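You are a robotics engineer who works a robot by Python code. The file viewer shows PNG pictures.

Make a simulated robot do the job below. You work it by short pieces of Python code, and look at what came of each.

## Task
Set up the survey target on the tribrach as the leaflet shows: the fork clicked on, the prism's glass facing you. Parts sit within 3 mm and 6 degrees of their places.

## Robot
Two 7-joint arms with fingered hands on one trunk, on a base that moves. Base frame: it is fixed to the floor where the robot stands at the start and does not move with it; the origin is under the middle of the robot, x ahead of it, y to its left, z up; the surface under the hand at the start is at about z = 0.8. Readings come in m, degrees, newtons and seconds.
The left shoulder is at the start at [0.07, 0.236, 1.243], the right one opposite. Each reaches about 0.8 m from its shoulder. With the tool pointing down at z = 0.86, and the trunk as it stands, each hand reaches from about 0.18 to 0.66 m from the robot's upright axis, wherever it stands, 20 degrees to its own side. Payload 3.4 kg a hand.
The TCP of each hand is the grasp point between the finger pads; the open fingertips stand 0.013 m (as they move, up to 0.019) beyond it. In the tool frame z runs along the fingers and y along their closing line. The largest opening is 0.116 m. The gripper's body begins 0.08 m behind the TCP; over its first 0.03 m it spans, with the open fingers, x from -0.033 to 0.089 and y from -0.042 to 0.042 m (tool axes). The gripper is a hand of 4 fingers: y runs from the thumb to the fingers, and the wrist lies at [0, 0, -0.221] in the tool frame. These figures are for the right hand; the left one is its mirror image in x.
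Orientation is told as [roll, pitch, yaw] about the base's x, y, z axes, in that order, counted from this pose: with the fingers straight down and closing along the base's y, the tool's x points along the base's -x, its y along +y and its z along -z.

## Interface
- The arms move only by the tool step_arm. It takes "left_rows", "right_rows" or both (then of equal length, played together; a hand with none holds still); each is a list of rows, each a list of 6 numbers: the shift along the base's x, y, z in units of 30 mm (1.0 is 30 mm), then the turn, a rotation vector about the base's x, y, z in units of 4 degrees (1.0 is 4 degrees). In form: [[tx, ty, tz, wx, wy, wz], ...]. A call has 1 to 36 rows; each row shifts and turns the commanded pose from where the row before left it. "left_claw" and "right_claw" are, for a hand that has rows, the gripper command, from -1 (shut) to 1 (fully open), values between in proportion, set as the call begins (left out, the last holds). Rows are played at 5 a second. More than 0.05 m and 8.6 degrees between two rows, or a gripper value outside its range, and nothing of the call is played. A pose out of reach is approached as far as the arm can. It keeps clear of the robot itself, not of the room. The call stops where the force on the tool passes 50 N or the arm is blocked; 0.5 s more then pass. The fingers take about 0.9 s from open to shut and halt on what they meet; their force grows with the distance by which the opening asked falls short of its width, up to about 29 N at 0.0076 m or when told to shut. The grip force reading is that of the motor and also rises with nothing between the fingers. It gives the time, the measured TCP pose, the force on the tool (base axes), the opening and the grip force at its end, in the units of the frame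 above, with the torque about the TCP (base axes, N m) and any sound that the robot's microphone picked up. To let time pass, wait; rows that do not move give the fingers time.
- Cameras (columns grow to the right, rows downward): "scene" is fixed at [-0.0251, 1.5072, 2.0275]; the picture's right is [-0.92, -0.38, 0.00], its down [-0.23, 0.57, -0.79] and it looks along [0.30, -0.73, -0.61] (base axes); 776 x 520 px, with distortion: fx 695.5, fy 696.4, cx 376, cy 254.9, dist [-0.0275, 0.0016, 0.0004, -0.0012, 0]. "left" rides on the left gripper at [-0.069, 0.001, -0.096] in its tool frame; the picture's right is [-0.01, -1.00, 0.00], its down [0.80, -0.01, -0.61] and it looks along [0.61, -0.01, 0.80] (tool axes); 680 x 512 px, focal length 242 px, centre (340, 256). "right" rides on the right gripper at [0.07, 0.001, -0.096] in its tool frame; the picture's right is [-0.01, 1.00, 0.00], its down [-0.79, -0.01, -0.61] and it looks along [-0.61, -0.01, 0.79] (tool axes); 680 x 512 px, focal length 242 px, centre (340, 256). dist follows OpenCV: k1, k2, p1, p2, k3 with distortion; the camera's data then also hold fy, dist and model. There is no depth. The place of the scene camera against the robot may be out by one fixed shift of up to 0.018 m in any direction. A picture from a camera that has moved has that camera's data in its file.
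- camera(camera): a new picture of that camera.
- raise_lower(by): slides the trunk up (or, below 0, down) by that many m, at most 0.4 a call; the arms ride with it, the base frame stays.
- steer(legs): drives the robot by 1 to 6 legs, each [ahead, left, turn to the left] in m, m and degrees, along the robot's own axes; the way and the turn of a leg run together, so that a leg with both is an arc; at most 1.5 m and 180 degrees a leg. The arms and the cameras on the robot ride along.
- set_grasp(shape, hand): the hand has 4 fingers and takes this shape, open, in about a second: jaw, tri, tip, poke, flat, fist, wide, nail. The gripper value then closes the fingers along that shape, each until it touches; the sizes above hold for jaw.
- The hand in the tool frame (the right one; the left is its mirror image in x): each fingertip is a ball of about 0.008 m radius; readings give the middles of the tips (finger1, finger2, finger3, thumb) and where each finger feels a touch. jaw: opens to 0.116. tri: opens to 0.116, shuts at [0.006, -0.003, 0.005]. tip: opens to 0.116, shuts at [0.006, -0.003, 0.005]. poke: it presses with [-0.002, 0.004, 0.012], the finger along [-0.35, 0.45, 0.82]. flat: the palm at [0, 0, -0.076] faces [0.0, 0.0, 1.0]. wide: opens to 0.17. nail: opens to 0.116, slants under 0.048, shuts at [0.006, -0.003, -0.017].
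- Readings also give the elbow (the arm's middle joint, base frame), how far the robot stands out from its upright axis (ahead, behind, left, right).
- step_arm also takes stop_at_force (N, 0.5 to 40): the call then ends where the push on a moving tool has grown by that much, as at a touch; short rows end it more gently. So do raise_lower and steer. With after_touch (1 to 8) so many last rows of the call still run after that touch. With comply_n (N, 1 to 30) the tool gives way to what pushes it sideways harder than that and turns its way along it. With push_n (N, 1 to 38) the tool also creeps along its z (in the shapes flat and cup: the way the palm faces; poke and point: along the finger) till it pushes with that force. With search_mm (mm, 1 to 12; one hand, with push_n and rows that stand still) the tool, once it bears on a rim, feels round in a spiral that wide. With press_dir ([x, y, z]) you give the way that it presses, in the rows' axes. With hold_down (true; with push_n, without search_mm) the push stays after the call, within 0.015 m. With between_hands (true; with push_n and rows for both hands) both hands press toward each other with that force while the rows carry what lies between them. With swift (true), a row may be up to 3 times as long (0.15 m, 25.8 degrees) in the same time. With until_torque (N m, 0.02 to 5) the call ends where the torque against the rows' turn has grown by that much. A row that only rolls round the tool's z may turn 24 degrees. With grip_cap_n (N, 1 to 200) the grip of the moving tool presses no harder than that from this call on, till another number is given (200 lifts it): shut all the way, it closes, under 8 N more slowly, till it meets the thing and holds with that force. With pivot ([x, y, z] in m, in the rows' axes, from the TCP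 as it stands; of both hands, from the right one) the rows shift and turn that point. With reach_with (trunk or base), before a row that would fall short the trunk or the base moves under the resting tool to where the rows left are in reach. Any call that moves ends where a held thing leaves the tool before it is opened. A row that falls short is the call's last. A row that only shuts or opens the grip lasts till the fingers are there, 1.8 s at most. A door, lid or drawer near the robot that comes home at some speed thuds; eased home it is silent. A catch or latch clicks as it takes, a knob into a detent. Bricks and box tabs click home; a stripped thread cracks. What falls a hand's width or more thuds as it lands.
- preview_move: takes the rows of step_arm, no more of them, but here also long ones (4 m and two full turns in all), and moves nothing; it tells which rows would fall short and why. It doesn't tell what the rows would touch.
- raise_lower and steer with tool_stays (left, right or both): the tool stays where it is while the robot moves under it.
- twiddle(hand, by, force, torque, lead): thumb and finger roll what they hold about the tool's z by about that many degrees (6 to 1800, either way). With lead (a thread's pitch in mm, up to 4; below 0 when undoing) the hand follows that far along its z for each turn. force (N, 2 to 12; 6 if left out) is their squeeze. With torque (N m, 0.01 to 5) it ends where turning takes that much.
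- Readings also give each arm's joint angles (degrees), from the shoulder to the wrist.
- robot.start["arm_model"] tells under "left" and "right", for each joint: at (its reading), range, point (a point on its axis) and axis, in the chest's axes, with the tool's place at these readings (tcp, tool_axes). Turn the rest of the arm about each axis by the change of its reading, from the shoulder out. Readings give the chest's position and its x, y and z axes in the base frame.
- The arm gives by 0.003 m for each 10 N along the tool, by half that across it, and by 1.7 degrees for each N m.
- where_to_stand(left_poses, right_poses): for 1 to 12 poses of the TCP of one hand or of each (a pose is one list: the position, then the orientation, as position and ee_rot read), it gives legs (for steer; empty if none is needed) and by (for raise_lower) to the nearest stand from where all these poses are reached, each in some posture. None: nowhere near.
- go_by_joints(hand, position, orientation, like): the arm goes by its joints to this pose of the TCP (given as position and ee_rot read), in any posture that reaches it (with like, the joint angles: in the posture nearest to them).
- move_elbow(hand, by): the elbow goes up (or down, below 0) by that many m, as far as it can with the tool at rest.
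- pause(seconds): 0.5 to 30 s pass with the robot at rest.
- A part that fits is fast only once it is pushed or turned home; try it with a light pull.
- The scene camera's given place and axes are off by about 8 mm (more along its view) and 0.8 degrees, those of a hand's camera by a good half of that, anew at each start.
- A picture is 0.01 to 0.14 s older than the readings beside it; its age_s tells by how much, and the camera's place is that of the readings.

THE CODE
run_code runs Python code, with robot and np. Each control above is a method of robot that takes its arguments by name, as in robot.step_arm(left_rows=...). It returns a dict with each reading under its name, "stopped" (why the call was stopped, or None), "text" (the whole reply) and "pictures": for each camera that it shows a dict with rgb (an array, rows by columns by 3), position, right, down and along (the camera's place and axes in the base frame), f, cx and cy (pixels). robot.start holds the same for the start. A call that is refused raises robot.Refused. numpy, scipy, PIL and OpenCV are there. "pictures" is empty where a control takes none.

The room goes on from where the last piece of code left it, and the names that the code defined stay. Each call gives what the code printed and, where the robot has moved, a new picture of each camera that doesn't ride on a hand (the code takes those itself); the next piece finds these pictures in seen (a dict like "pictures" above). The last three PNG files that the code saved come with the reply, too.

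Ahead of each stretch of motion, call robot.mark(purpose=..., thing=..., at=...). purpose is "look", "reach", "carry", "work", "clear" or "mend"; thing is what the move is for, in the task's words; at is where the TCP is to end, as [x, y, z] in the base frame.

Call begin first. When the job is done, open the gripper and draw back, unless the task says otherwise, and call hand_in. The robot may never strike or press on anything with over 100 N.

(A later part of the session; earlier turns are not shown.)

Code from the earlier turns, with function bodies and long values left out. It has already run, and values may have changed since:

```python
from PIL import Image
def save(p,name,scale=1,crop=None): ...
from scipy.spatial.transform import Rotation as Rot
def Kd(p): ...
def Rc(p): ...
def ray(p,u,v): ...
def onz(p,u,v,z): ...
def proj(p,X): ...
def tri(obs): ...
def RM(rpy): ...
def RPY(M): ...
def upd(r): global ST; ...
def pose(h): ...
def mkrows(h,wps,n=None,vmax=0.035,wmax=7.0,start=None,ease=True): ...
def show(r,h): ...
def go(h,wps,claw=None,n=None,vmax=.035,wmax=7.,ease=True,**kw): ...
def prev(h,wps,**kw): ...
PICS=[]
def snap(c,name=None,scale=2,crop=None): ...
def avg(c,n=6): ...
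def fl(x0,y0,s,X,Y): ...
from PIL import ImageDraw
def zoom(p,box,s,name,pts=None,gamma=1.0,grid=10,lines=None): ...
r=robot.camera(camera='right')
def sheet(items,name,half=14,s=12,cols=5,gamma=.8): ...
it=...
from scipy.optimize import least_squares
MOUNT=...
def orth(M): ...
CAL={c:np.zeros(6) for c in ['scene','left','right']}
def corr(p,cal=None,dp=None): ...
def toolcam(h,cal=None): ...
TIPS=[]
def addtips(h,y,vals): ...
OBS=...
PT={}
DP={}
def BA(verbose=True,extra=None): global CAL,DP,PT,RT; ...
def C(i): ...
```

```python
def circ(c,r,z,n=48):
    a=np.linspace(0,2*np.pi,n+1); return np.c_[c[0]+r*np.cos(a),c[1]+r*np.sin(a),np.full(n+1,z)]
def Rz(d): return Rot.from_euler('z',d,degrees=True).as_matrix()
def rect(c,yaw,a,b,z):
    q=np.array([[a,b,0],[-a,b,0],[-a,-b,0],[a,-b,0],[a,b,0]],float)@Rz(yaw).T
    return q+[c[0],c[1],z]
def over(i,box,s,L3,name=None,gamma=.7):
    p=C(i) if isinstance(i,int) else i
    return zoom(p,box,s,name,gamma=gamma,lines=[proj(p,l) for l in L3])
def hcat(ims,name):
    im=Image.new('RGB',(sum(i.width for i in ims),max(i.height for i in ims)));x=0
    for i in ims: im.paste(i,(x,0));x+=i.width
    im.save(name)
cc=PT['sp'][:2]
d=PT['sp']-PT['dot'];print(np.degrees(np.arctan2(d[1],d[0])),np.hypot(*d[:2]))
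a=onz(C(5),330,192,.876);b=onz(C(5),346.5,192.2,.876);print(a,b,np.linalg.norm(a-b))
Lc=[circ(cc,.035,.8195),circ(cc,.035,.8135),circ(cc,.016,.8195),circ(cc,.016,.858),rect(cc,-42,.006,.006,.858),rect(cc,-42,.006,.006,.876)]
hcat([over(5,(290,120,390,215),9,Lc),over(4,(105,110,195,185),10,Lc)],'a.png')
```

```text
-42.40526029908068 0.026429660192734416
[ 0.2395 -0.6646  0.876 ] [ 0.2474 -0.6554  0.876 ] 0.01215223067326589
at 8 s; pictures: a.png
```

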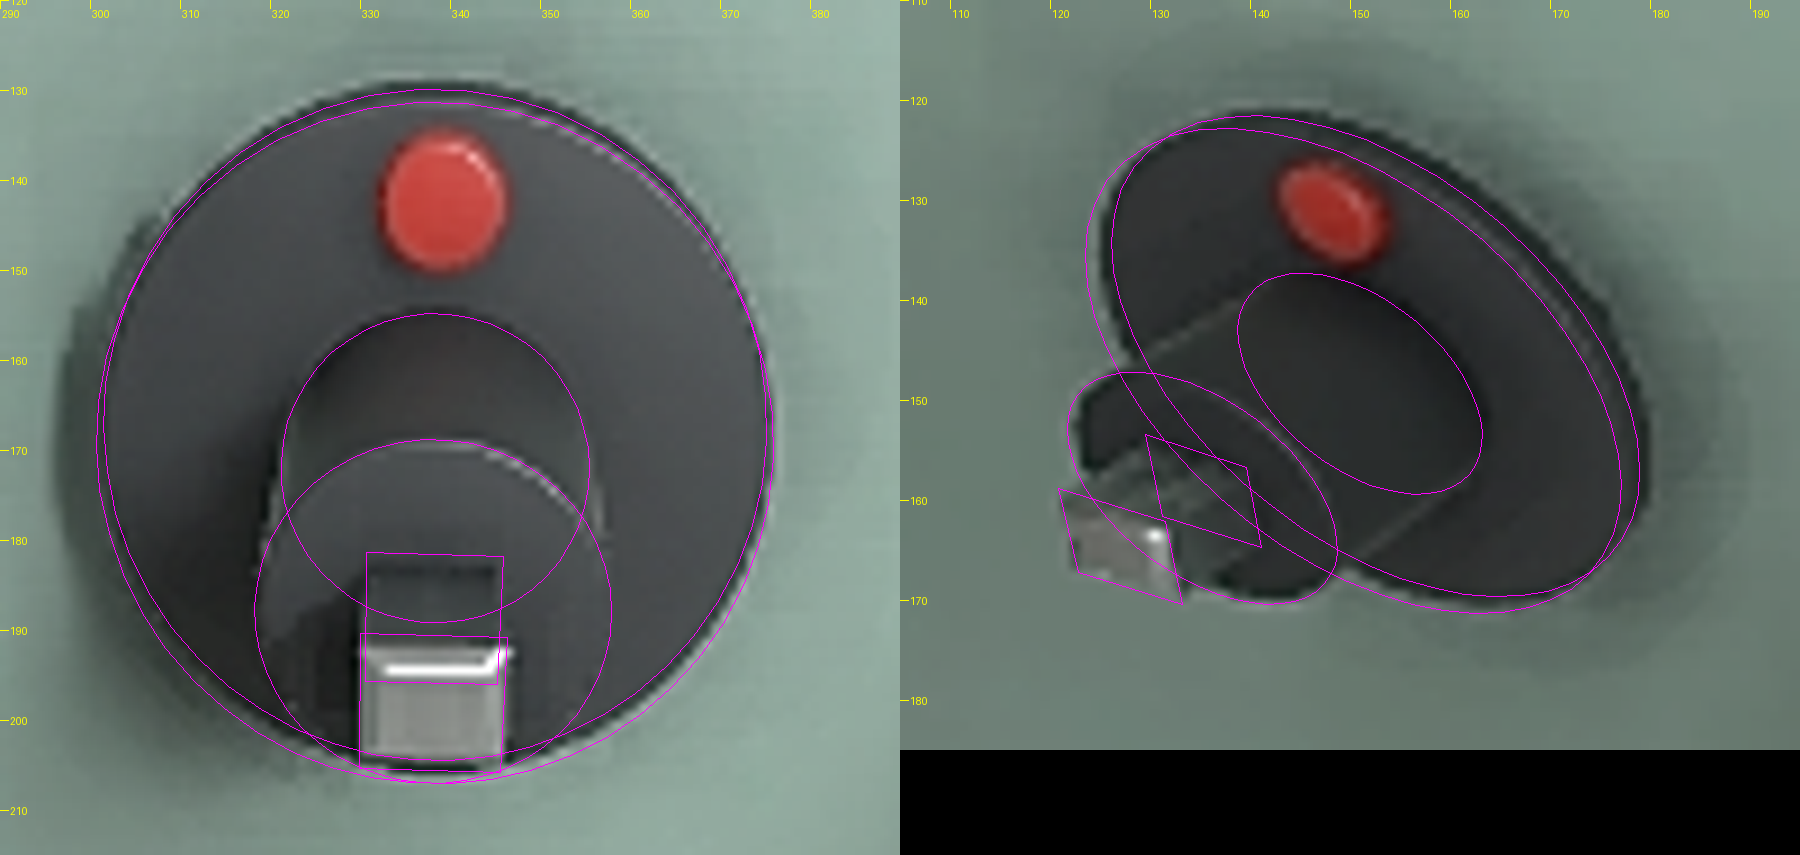

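```python
robot.mark(purpose='reach',thing='carrier',at=[0.247,-0.6632,0.845])
go('right',[([0.247,-0.6632,0.90],[0,0,-42]),([0.247,-0.6632,0.845],[0,0,-42])],claw=-0.1,vmax=.02)
p=avg('right',2); save(p,'a.png',2)
r=upd(robot.step_arm(right_rows=[[0]*6]*4,right_claw=-1,grip_cap_n=14)); show(r,'right'); print(r['right_fingertips']); print(r['text'])
p=avg('right',2); save(p,'b.png',2)
```

```text
t 9.9 stopped None
  position [0.2476, -0.6622, 0.8454]
  ee_rot [0.0, 0.2, -42.3]
  wrist_force [0.5, 0.0, 0.1]
  torque [-0.01, 0.03, 0.01]
  opening 0.0521
  gripper_force 0.1
  joint angles [78.9, 100.5, -116.3, 74.6, -76.2, 55.1, 101.5]
  elbow [0.0445, -0.5112, 1.237]
  * right joints allow a turn about the tool's z of [70.0, -270.0]
pic 6 right
t 12.7 stopped None
  position [0.2479, -0.6621, 0.8451]
  ee_rot [0.0, 0.1, -42.3]
  wrist_force [0.8, 1.1, 0.6]
  torque [-0.01, 0.03, 0.02]
  opening 0.0045
  gripper_force 10.2
  joint angles [78.9, 100.5, -116.4, 74.7, -76.3, 54.9, 101.6]
  elbow [0.0445, -0.5112, 1.237]
  * left_mean force [0.16, -0.01, -0.02]
  * right_mean force [-0.16, -0.09, 0.17]
  * right_touch [[0.014, 0.0057, 0.003], [-0.0136, 0.0072, 0.0045], [-0.0141, -0.0074, 0.0037], [0.0139, -0.0048, 0.0017]]
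  * right joints allow a turn about the tool's z of [70.0, -270.0]
[[0.0188, 0.0092, 0.0029], [-0.0187, 0.0106, 0.0036], [-0.0182, -0.0108, 0.0042], [0.0197, -0.0048, 0.0024]]
time_s: 12.7
left_position: [0.3461, 0.2206, 1.1323]
left_ee_rot: [0.0, 0.1, 0.0]
left_wrist_force: [-0.6, -1.3, -0.1]
left_mean force: [0.16, -0.01, -0.02]
left_torque: [-0.01, 0.01, -0.02]
left_opening: 0.116
left_gripper_force: 0.1
left_shape: jaw
left_fingertips: [[-0.0191, 0.0661, 0.0055], [0.0194, 0.0657, 0.004], [0.0189, -0.0661, 0.0048], [-0.0193, -0.0653, 0.0045]]
left_joint angles: [97.5, 66.7, -74.6, 130.0, -72.9, 104.9, -24.0]
left_elbow: [0.2039, 0.474, 1.2665]
right_position: [0.2479, -0.6621, 0.8451]
right_ee_rot: [0.0, 0.1, -42.3]
right_wrist_force: [0.8, 1.1, 0.6]
right_mean force: [-0.16, -0.09, 0.17]
right_torque: [-0.01, 0.03, 0.02]
right_opening: 0.0045
right_gripper_force: 10.2
right_shape: jaw
right_fingertips: [[0.0188, 0.0092, 0.0029], [-0.0187, 0.0106, 0.0036], [-0.0182, -0.0108, 0.0042], [0.0197, -0.0048, 0.0024]]
right_touch: [[0.014, 0.0057, 0.003], [-0.0136, 0.0072, 0.0045], [-0.0141, -0.0074, 0.0037], [0.0139, -0.0048, 0.0017]]
right_joint angles: [78.9, 100.5, -116.4, 74.7, -76.3, 54.9, 101.6]
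right_elbow: [0.0445, -0.5112, 1.237]
right joints allow a turn about the tool's z of: [70.0, -270.0]
trunk travel left (down, up): [-0.75, 0.19]
robot x, y, heading: [-0.0001, 0.0024, 0.3]
stands out: [0.442, 0.263, 0.541, 0.72]
chest position: [0.0008, -0.0032, 1.2436]
chest axes: [[1.0, 0.0, -0.0014], [0.0, 1.0, 0.0011], [0.0014, -0.0011, 1.0]]
pic 7 right
at 13 s; pictures: scene, a.png, b.png
```

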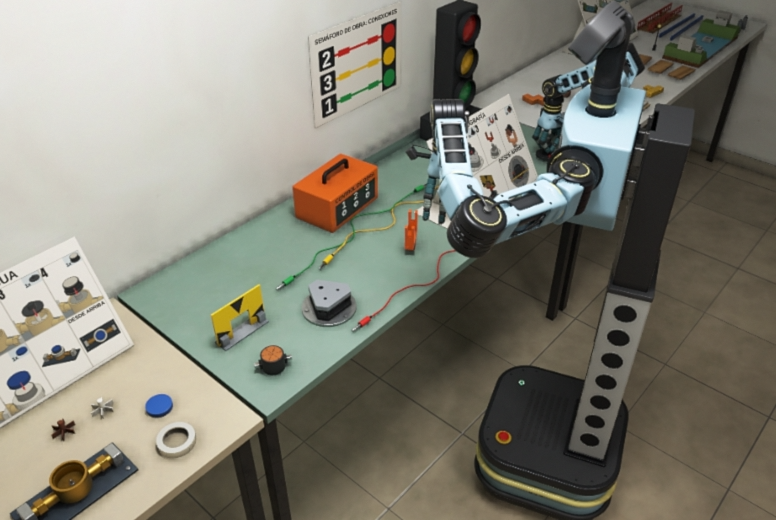

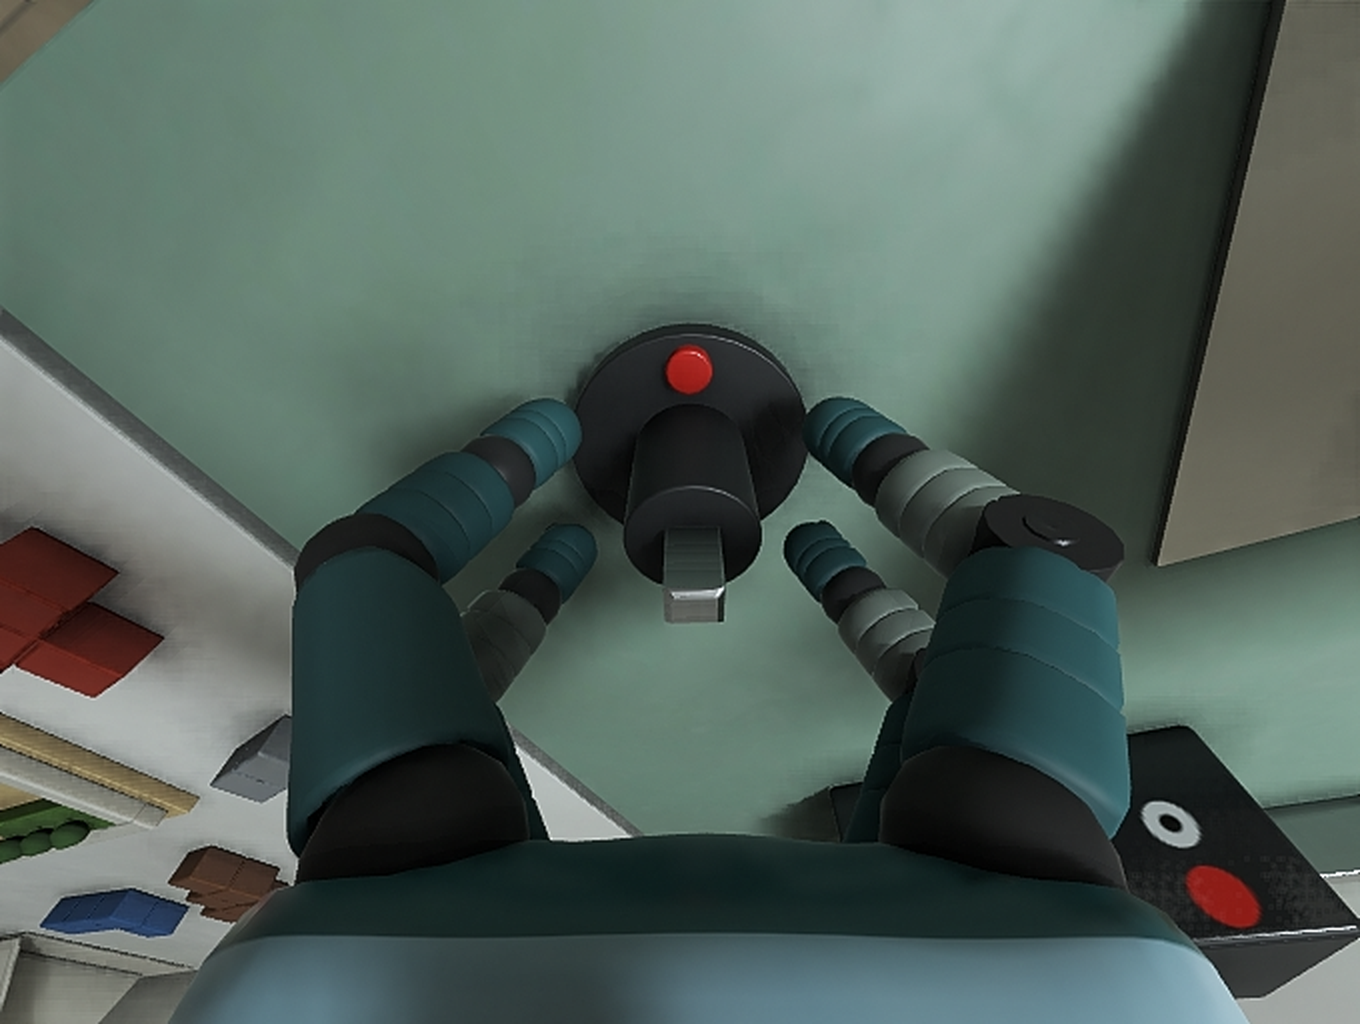

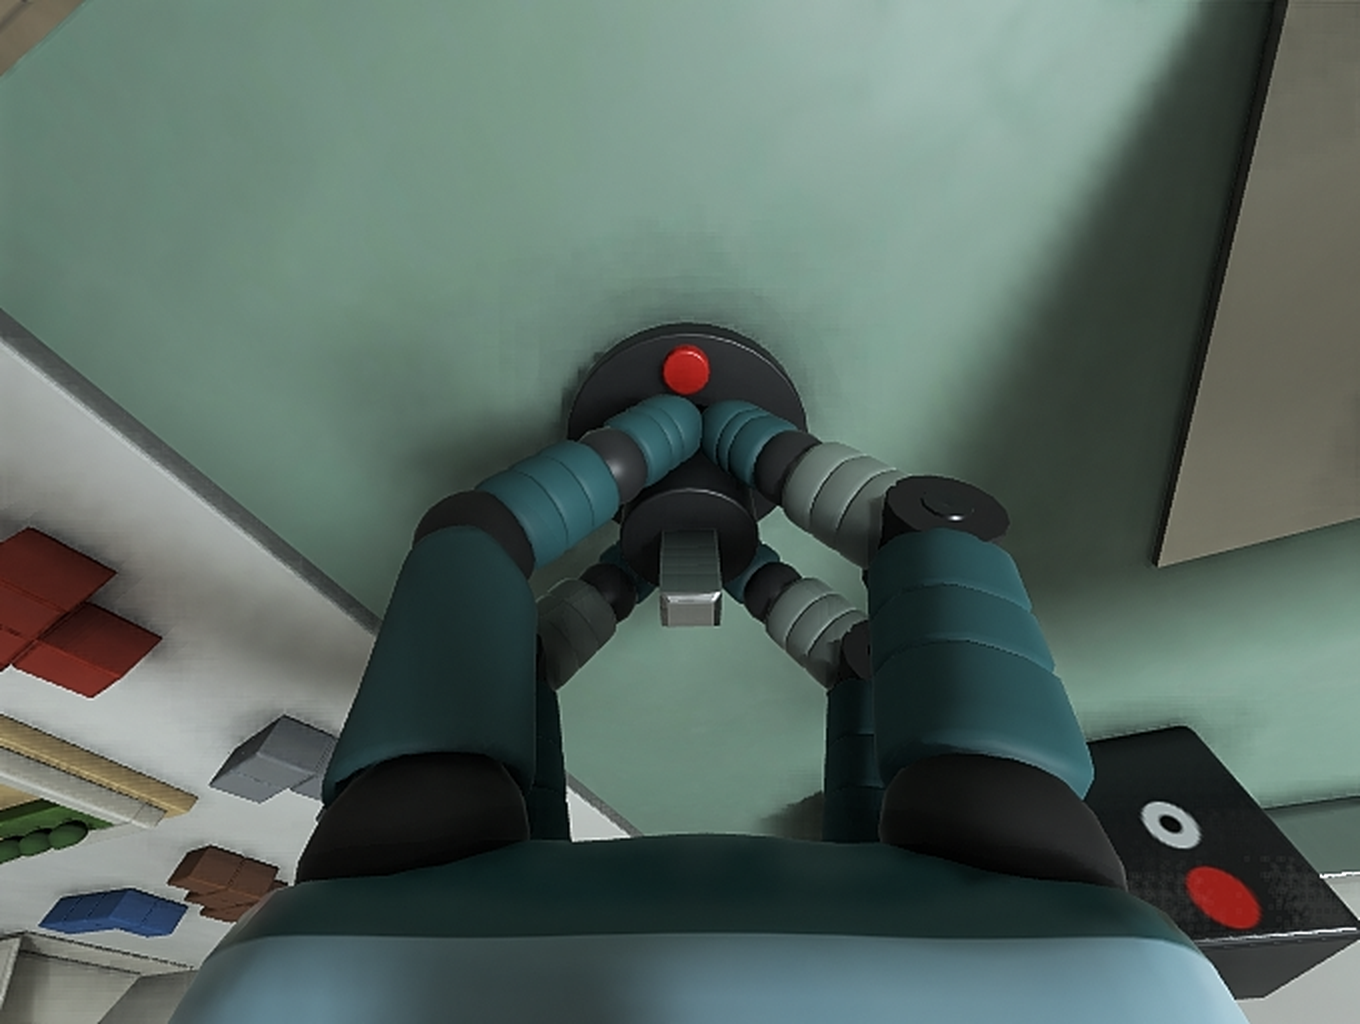

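```python
S=C(0)
print('table corner',onz(S,267,418,.802),onz(S,119,297,.802))
a=onz(C(4),*fl(0,0,2.5,0,1272),.802);b=onz(C(4),*fl(0,0,2.5,1700,1222),.802);print(a,b,np.degrees(np.arctan2(*(a-b)[[1,0]]))-90)
d=PT['bl']-PT['br'];print(np.degrees(np.arctan2(d[1],d[0]))-90)
for n,(X,Y,z) in dict(t1=(395,628,.825),t2=(605,583,.825),glass=(492,562,.848),pl1=(130,328,.895),pl2=(418,148,.895),h1=(787,165,.861),h2=(886,179,.861),h3=(812,231,.861)).items():
    print(n,onz(S,190+X/6,260+Y/6,z))
w=[([0.247,-0.661,0.90],[0,0,-42]),([0.20,-0.57,0.97],[0,0,-35]),([0.285,-0.36,1.0],[0,0,-18]),([0.37,-0.16,1.0],[0,0,0])]
prev('right',w)
prev('right',w+[([0.51,-0.03,0.9],[0,0,0])],vmax=.048)
```

```text
table corner [0.5818 0.6923 0.802 ] [1.148  0.4887 0.802 ]
[0.339  0.0066 0.802 ] [ 0.0816 -0.7199  0.802 ] -19.50904020395103
-19.55779412977745
t1 [0.672  0.5806 0.825 ]
t2 [0.6073 0.5284 0.825 ]
glass [0.6413 0.5538 0.848 ]
pl1 [0.8112 0.5338 0.895 ]
pl2 [0.7602 0.3943 0.895 ]
h1 [0.6313 0.3112 0.861 ]
h2 [0.5881 0.3036 0.861 ]
h3 [0.6029 0.3455 0.861 ]
22 every row is in reach
right fingertips at the last pose, as now bent (base frame): [[0.35, -0.152, 0.997], [0.388, -0.151, 0.996], [0.388, -0.172, 0.996], [0.349, -0.166, 0.997]]
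21 every row is in reach
right fingertips at the last pose, as now bent (base frame): [[0.49, -0.022, 0.898], [0.528, -0.021, 0.897], [0.528, -0.042, 0.897], [0.489, -0.036, 0.898]]
at 13 s; pictures: scene
```

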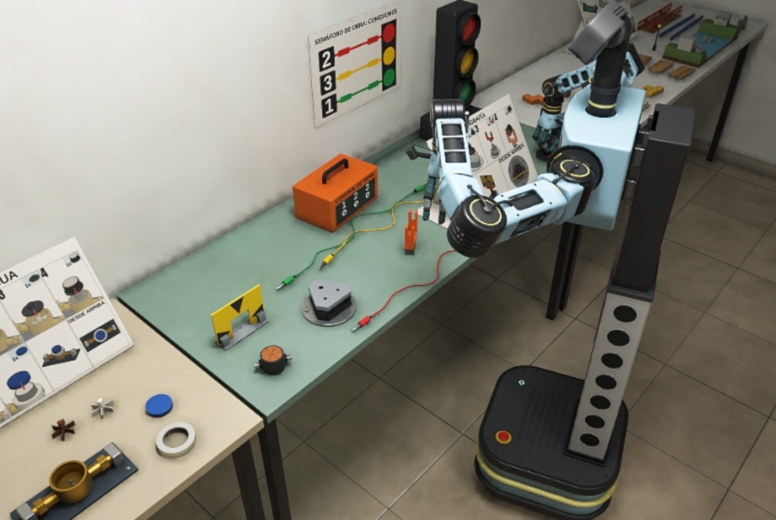

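```python
robot.mark(purpose='carry',thing='carrier',at=[0.37,-0.16,1.0])
r=go('right',w)
print(r['right_fingertips'])
p=avg('right',3); save(p,'a.png',2)
```

```text
t 18.4 stopped None
  position [0.3683, -0.1615, 1.0016]
  ee_rot [-0.1, 0.0, 0.2]
  wrist_force [0.0, -0.1, -2.2]
  torque [0.01, 0.01, 0.0]
  opening 0.0034
  gripper_force 14.0
  joint angles [83.3, 54.6, -86.9, 127.9, -94.7, 90.5, 163.1]
  elbow [0.2501, -0.4416, 1.2211]
  * right_touch [[0.0145, 0.0052, 0.0032], [-0.0149, 0.006, 0.0036], [-0.0134, -0.0073, 0.0041], [0.0161, -0.003, 0.0019]]
  * right joints allow a turn about the tool's z of [10.0, -330.0]
[[0.0189, 0.0079, 0.0041], [-0.0187, 0.0086, 0.0035], [-0.0192, -0.01, 0.0042], [0.0197, -0.004, 0.0019]]
pic 8 right
at 18 s; pictures: scene, a.png
```

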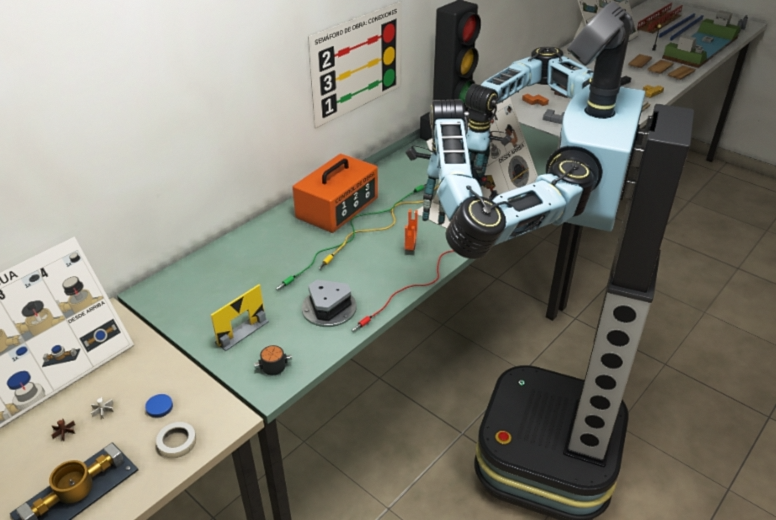

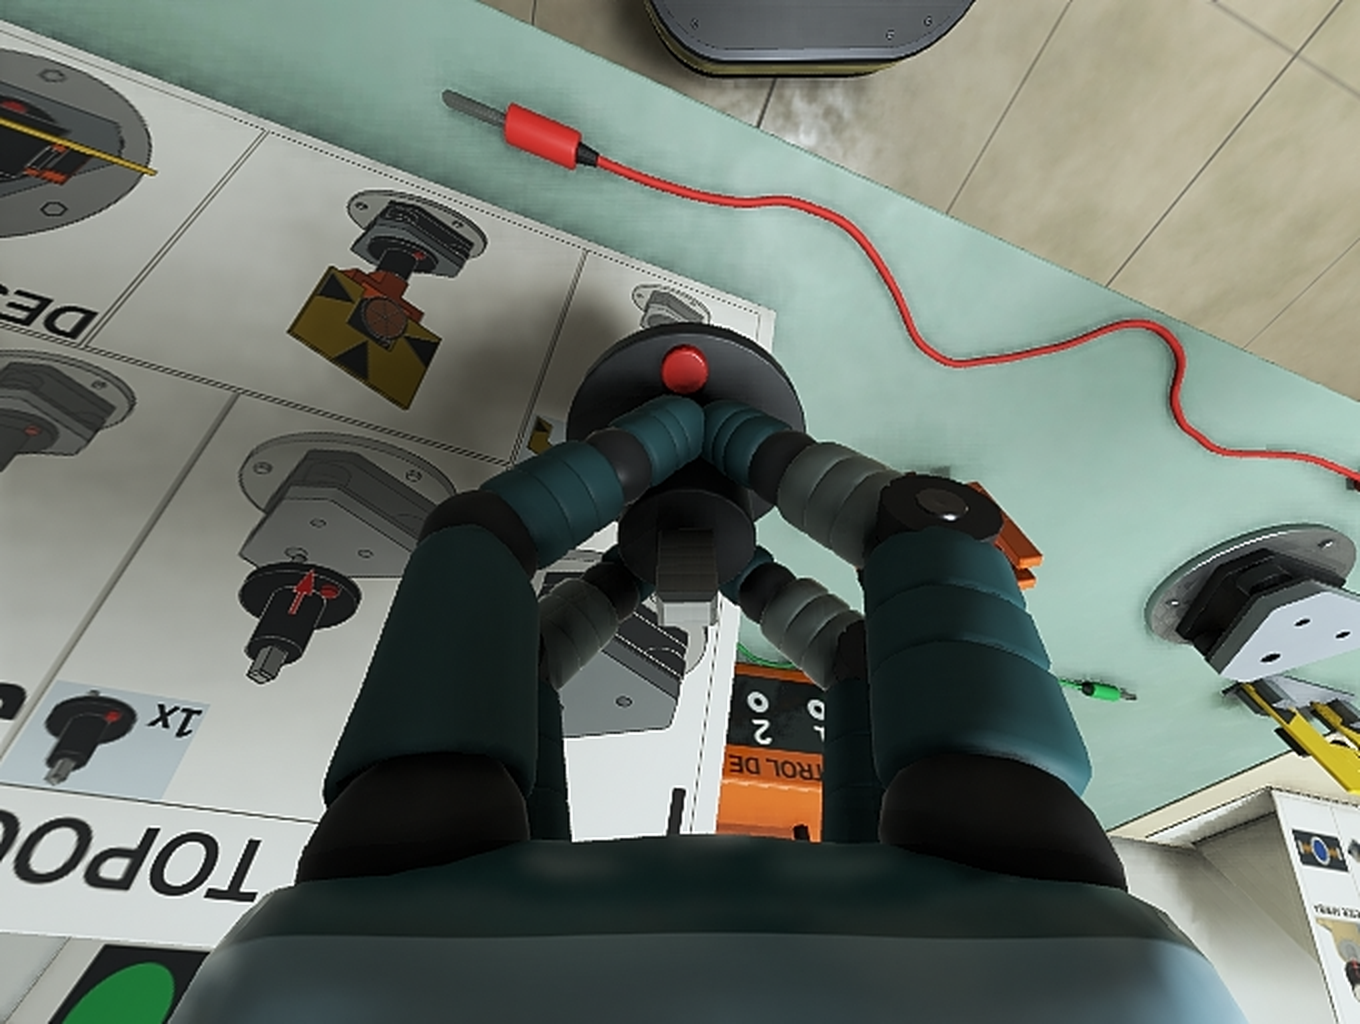

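```python
d=np.array([0.135,0.504-0.0024,0]); th=-19.8
b=Rz(-(0.3+th/2))@d/(np.sin(np.radians(th/2))/np.radians(th/2)); print(b)
endp=np.array([0.135,0.504,0])+Rz(th)@np.array([0.3683,-0.164,1.0])
robot.mark(purpose='carry',thing='carrier',at=[float(x) for x in endp])
r=upd(robot.steer(legs=[[float(b[0]),float(b[1]),th]])); show(r,'right'); show(r,'left'); print(r['robot x, y, heading'])
p=avg('right',3); save(p,'a.png',2)
p=avg('left',3); save(p,'b.png',2)
p=avg('scene',4); save(p,'c.png',2)
```

```text
[0.0497 0.5197 0.    ]
t 21.7 stopped None
  position [0.43, 0.2252, 1.0007]
  ee_rot [0.0, 0.0, -19.3]
  wrist_force [0.2, 0.6, -3.3]
  torque [0.03, 0.02, 0.05]
  opening 0.0034
  gripper_force 13.9
  joint angles [83.3, 54.7, -86.9, 127.9, -94.7, 90.5, 163.0]
  elbow [0.2226, -0.0012, 1.2236]
  * right_touch [[0.0148, 0.0049, 0.0029], [-0.014, 0.005, 0.003], [-0.014, -0.008, 0.0036], [0.0158, -0.0019, 0.0021]]
t 21.7 stopped None
  position [0.5352, 0.5937, 1.1324]
  ee_rot [0.0, 0.0, -19.3]
  wrist_force [0.1, -0.7, -0.6]
  torque [0.03, 0.04, -0.01]
  opening 0.116
  gripper_force 0.1
  joint angles [97.6, 66.7, -74.4, 130.1, -72.7, 105.0, -23.8]
  elbow [0.485, 0.8858, 1.2662]
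  * right_touch [[0.0148, 0.0049, 0.0029], [-0.014, 0.005, 0.003], [-0.014, -0.008, 0.0036], [0.0158, -0.0019, 0.0021]]
[0.138, 0.4985, -19.4]
pic 9 right
pic 10 left
pic 11 scene
at 22 s; pictures: scene, a.png, b.png, c.png
```

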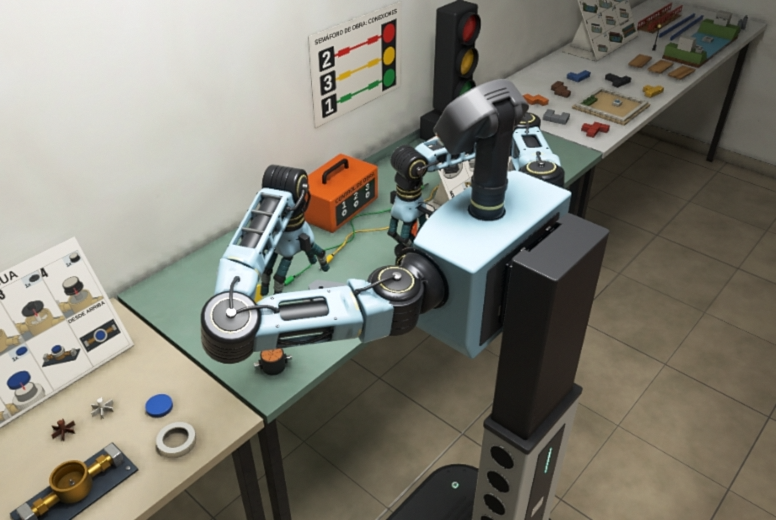

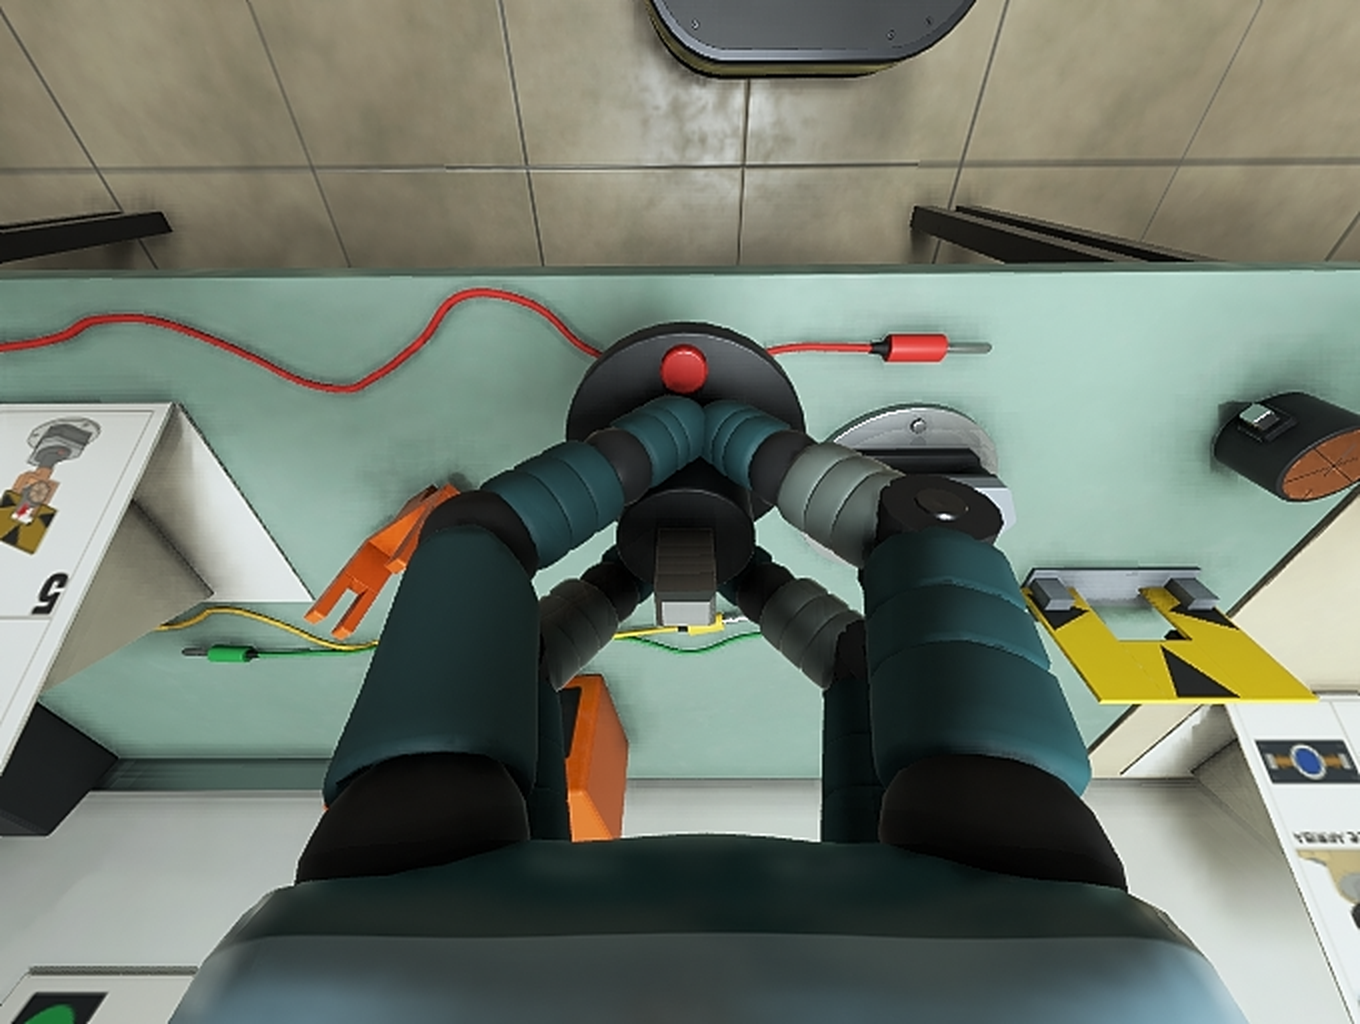

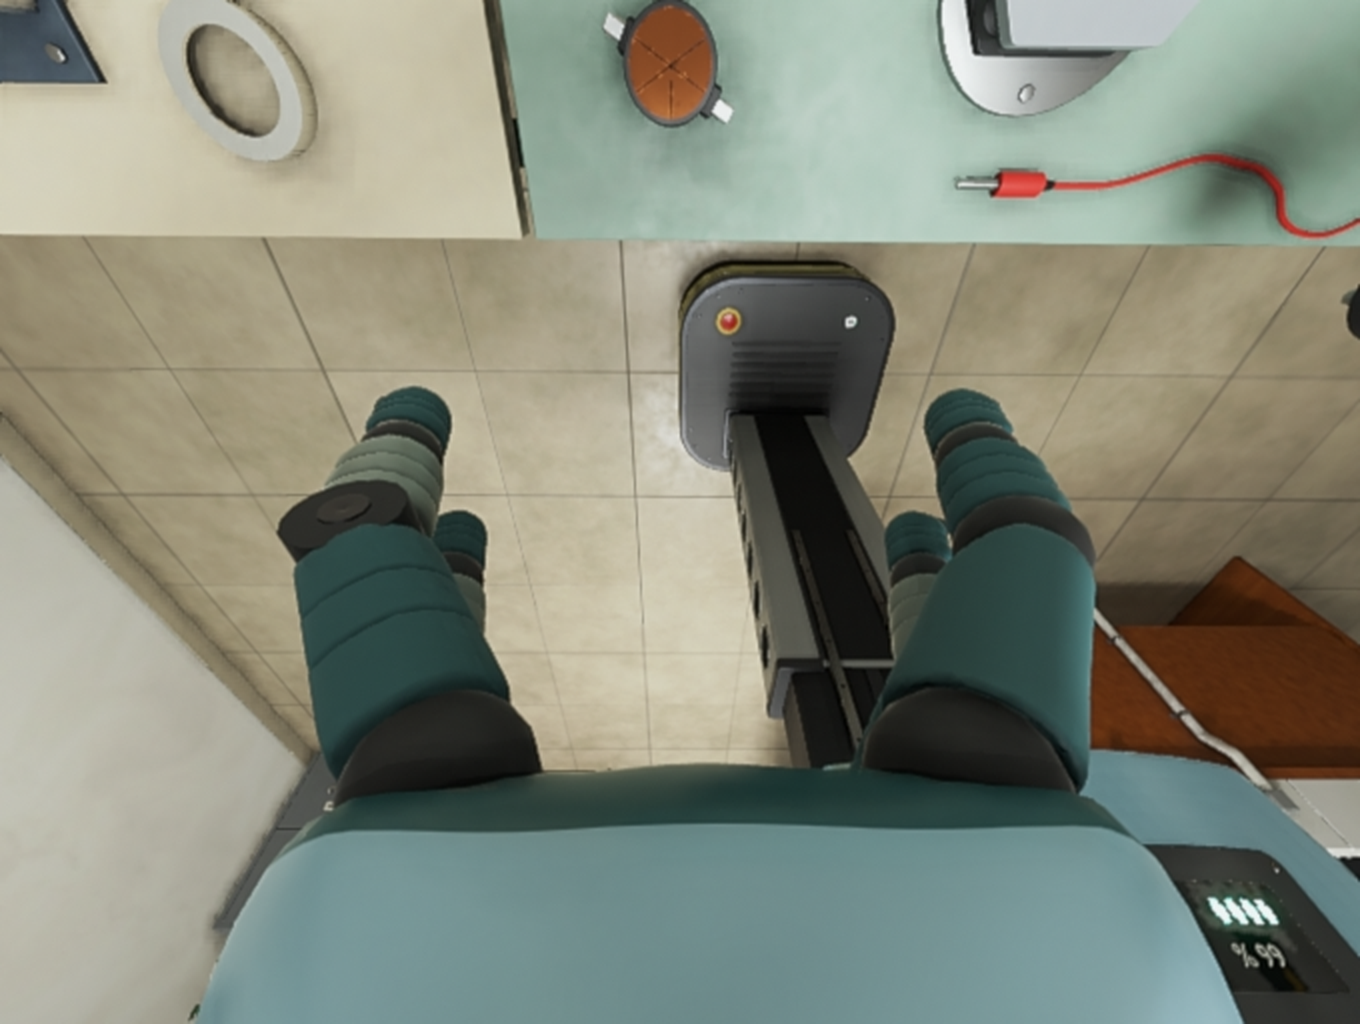

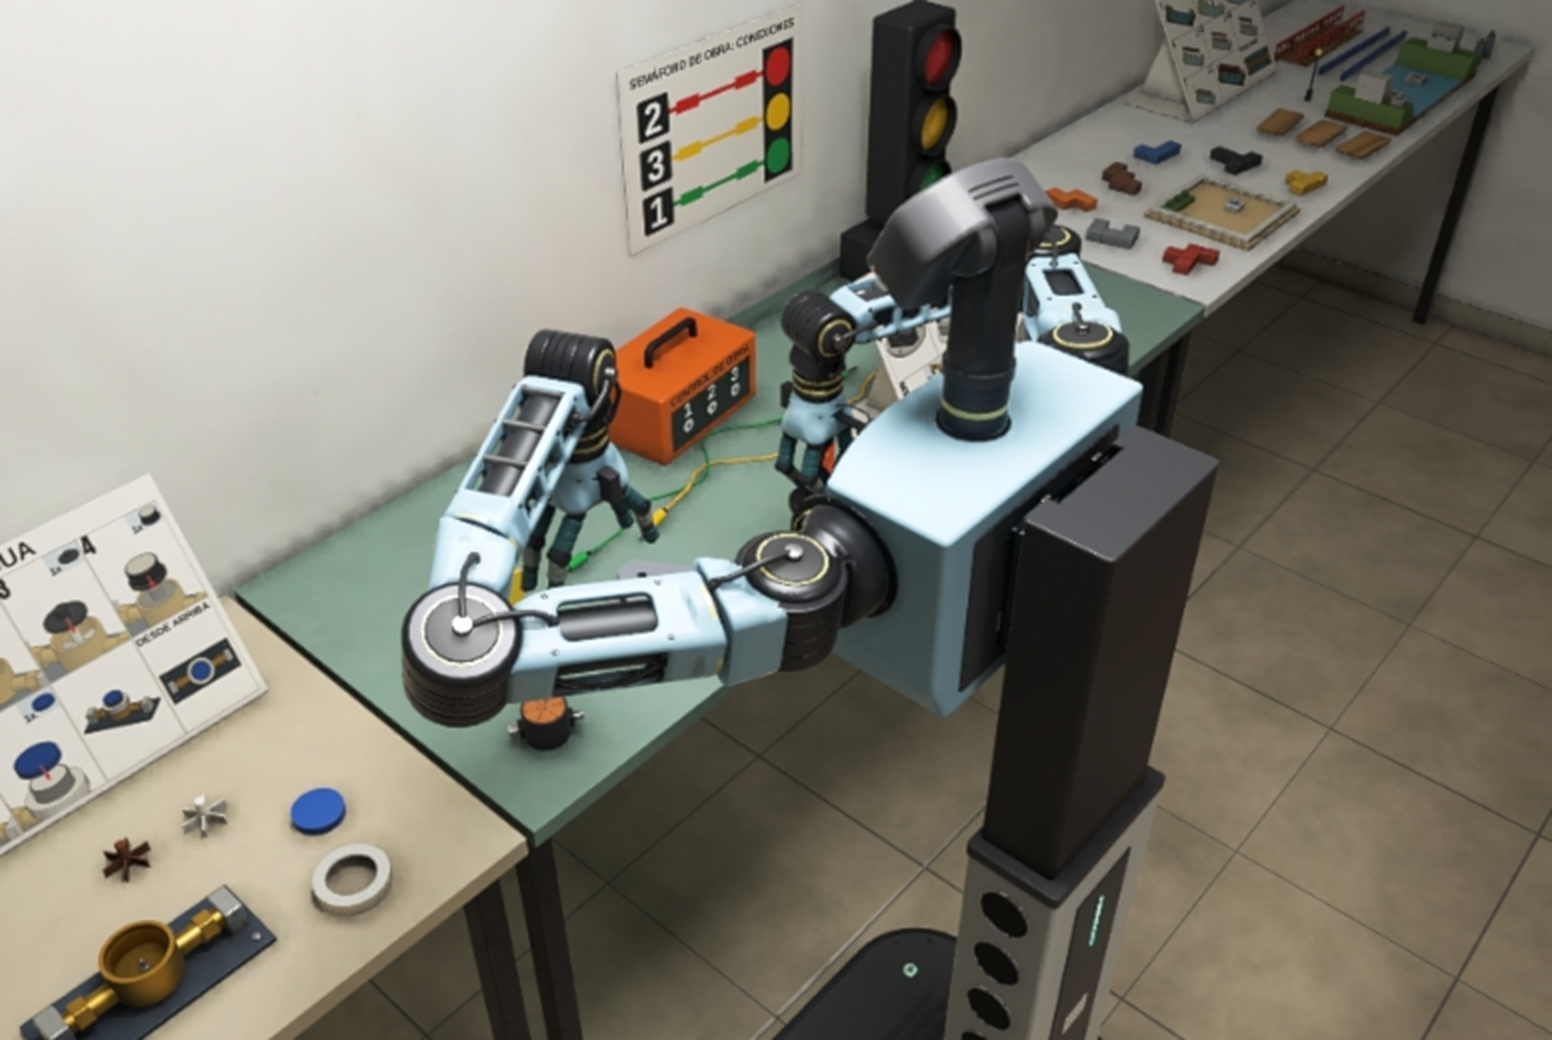

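```python
YT=-19.5
def T(u,w,z): return Rz(YT)@np.array([u,w,z])
def UW(X): return Rz(-YT)@np.array(X)
def fake(h,pos,M):
    q=toolcam(h); M=RM(M) if np.ndim(M)==1 else M
    q['position']=pos+M@q['position']
    for k in ('right','down','along'): q[k]=M@q[k]
    return q
H=np.array([[0.6313,0.3112,.861],[0.5881,0.3036,.861],[0.6029,0.3455,.861]])
for pp in [(0.47,0.42,0.97),(0.48,0.44,0.97),(0.47,0.43,0.95),(0.466,0.5045,0.97)]:
    print(pp,proj(fake('right',T(*pp),[0,0,YT]),H).round(0).tolist())
hcat([zoom(PICS[9],(595,185,680,265),10,None,gamma=.6),zoom(PICS[10],(290,0,380,75),10,None,gamma=.6)],'a.png')
zoom(PICS[9],(500,270,680,365),9,'b.png',gamma=.8)
```

```text
(0.47, 0.42, 0.97) [[435.0, 199.0], [420.0, 156.0], [474.0, 155.0]]
(0.48, 0.44, 0.97) [[415.0, 189.0], [397.0, 143.0], [453.0, 142.0]]
(0.47, 0.43, 0.95) [[431.0, 209.0], [413.0, 163.0], [473.0, 163.0]]
(0.466, 0.5045, 0.97) [[343.0, 204.0], [317.0, 162.0], [370.0, 161.0]]
at 22 s; pictures: a.png, b.png
```

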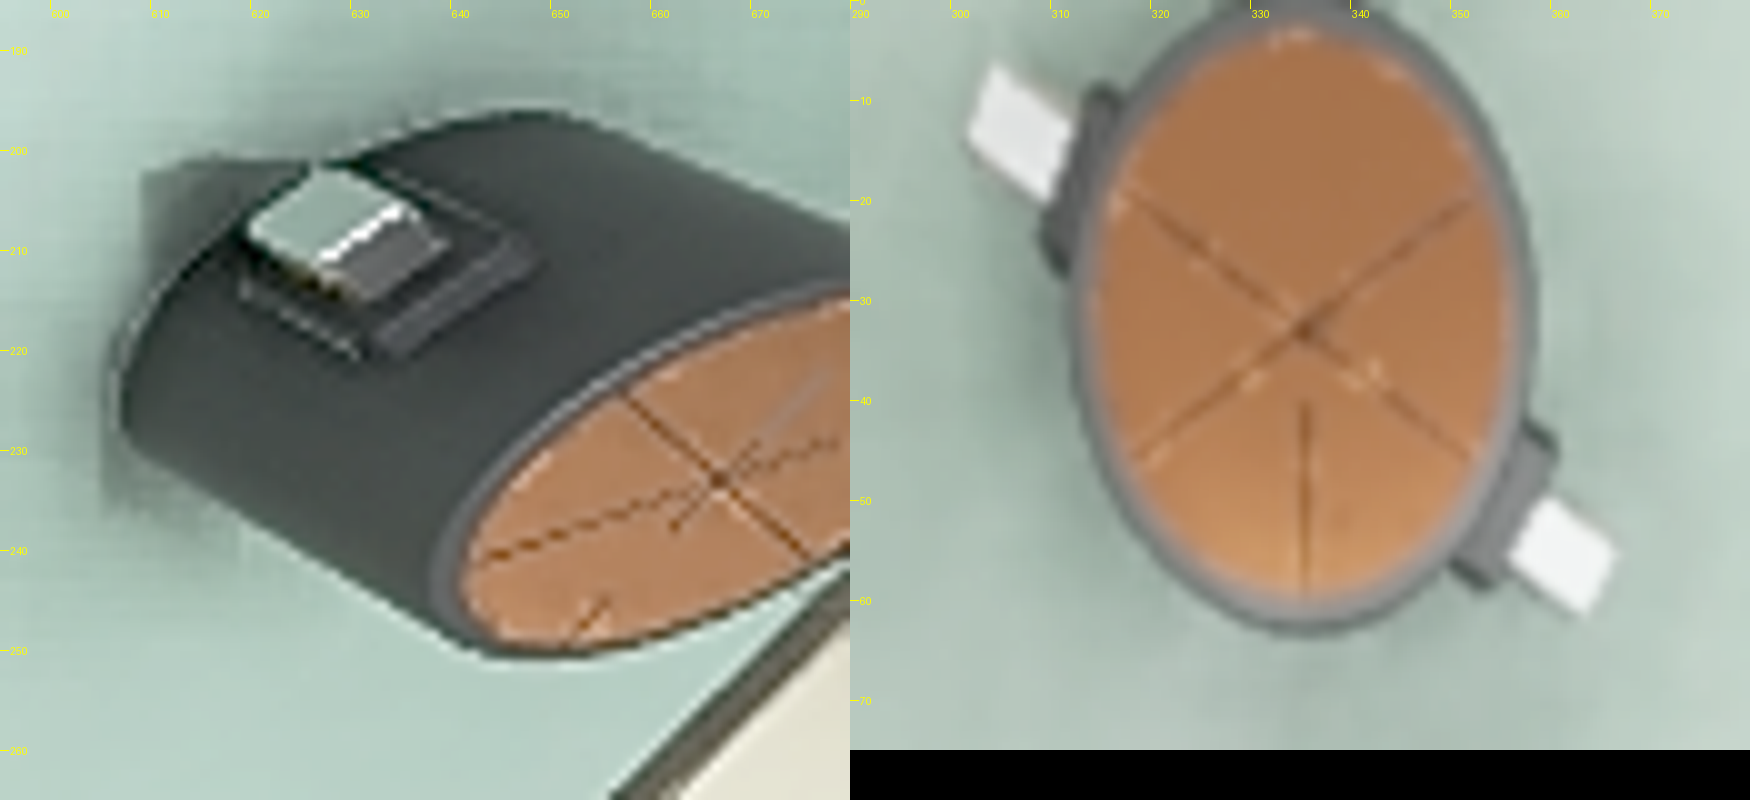

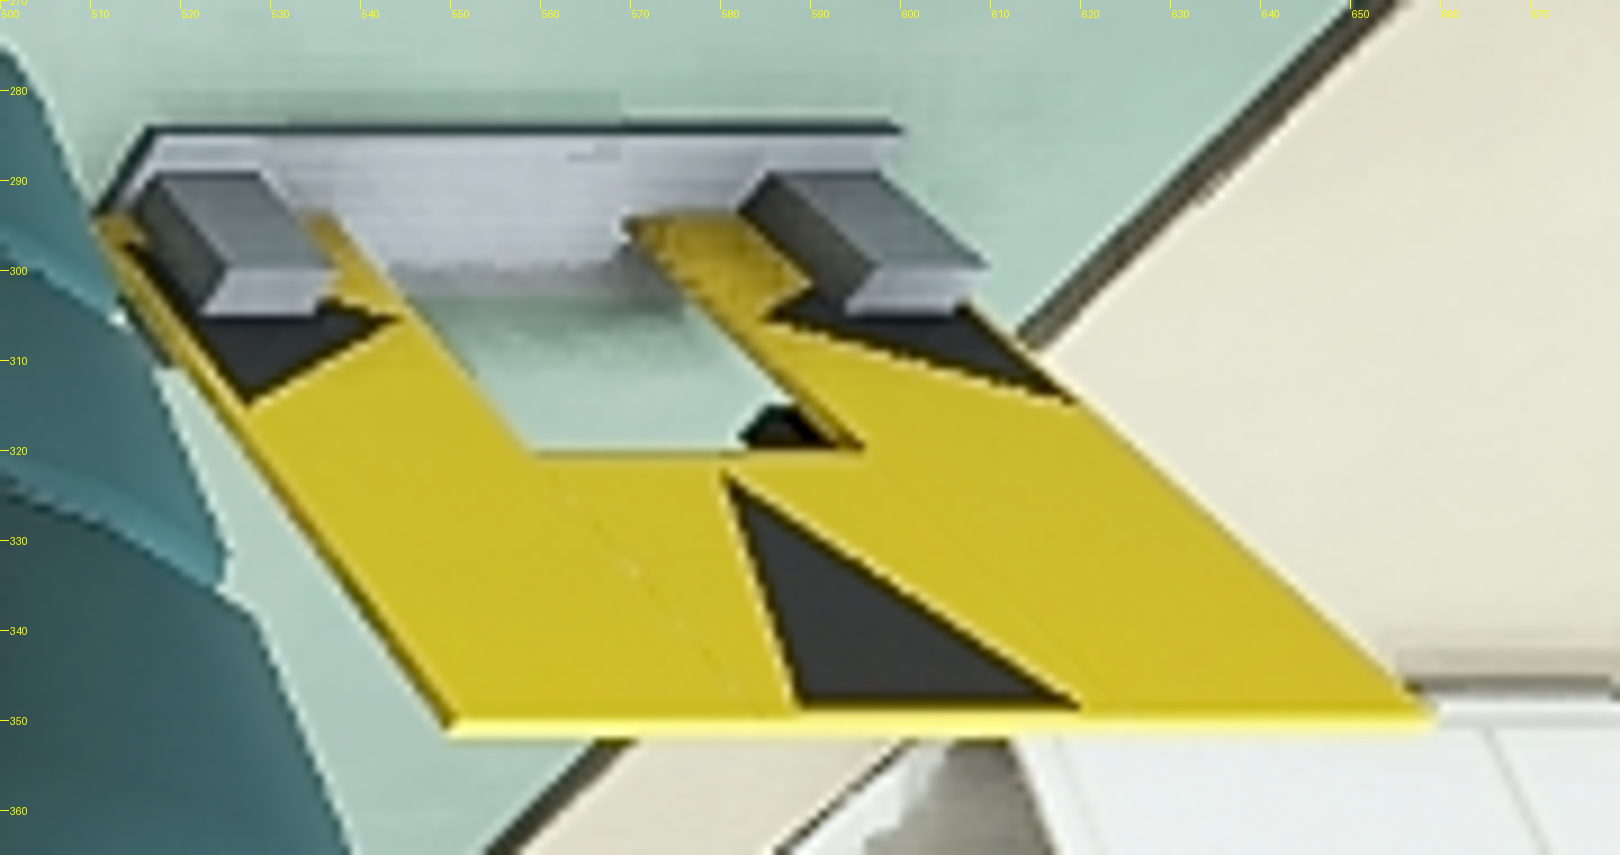

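```python
tp=T(0.478,0.44,0.96)
w=[(tp,[0,0,YT])]
r=prev('right',w)
if 'every row' in r['text']:
    robot.mark(purpose='carry',thing='carrier',at=[float(x) for x in tp])
    r=go('right',w,vmax=.03)
    p=avg('right',3); save(p,'a.png',2)
    p=avg('left',3)
    zoom(PICS[12],(370,100,520,230),9,'b.png')
```

```text
7 every row is in reach
right fingertips at the last pose, as now bent (base frame): [[0.582, 0.271, 0.957], [0.618, 0.258, 0.957], [0.612, 0.241, 0.956], [0.577, 0.26, 0.958]]
t 23.8 stopped None
  position [0.5981, 0.2564, 0.9597]
  ee_rot [-0.2, 0.2, -19.3]
  wrist_force [-0.1, 0.6, -3.1]
  torque [0.01, 0.02, 0.01]
  opening 0.0034
  gripper_force 13.9
  joint angles [80.9, 23.4, -88.1, 81.3, -98.1, 87.1, 147.9]
  elbow [0.3393, 0.0915, 1.2043]
  * right_touch [[0.015, 0.0048, 0.0032], [-0.0139, 0.0054, 0.0039], [-0.0133, -0.0081, 0.0044], [0.0165, -0.0023, 0.0017]]
  * right joints allow a turn about the tool's z of [20.0, -320.0]
pic 12 right
pic 13 left
at 24 s; pictures: scene, a.png, b.png
```

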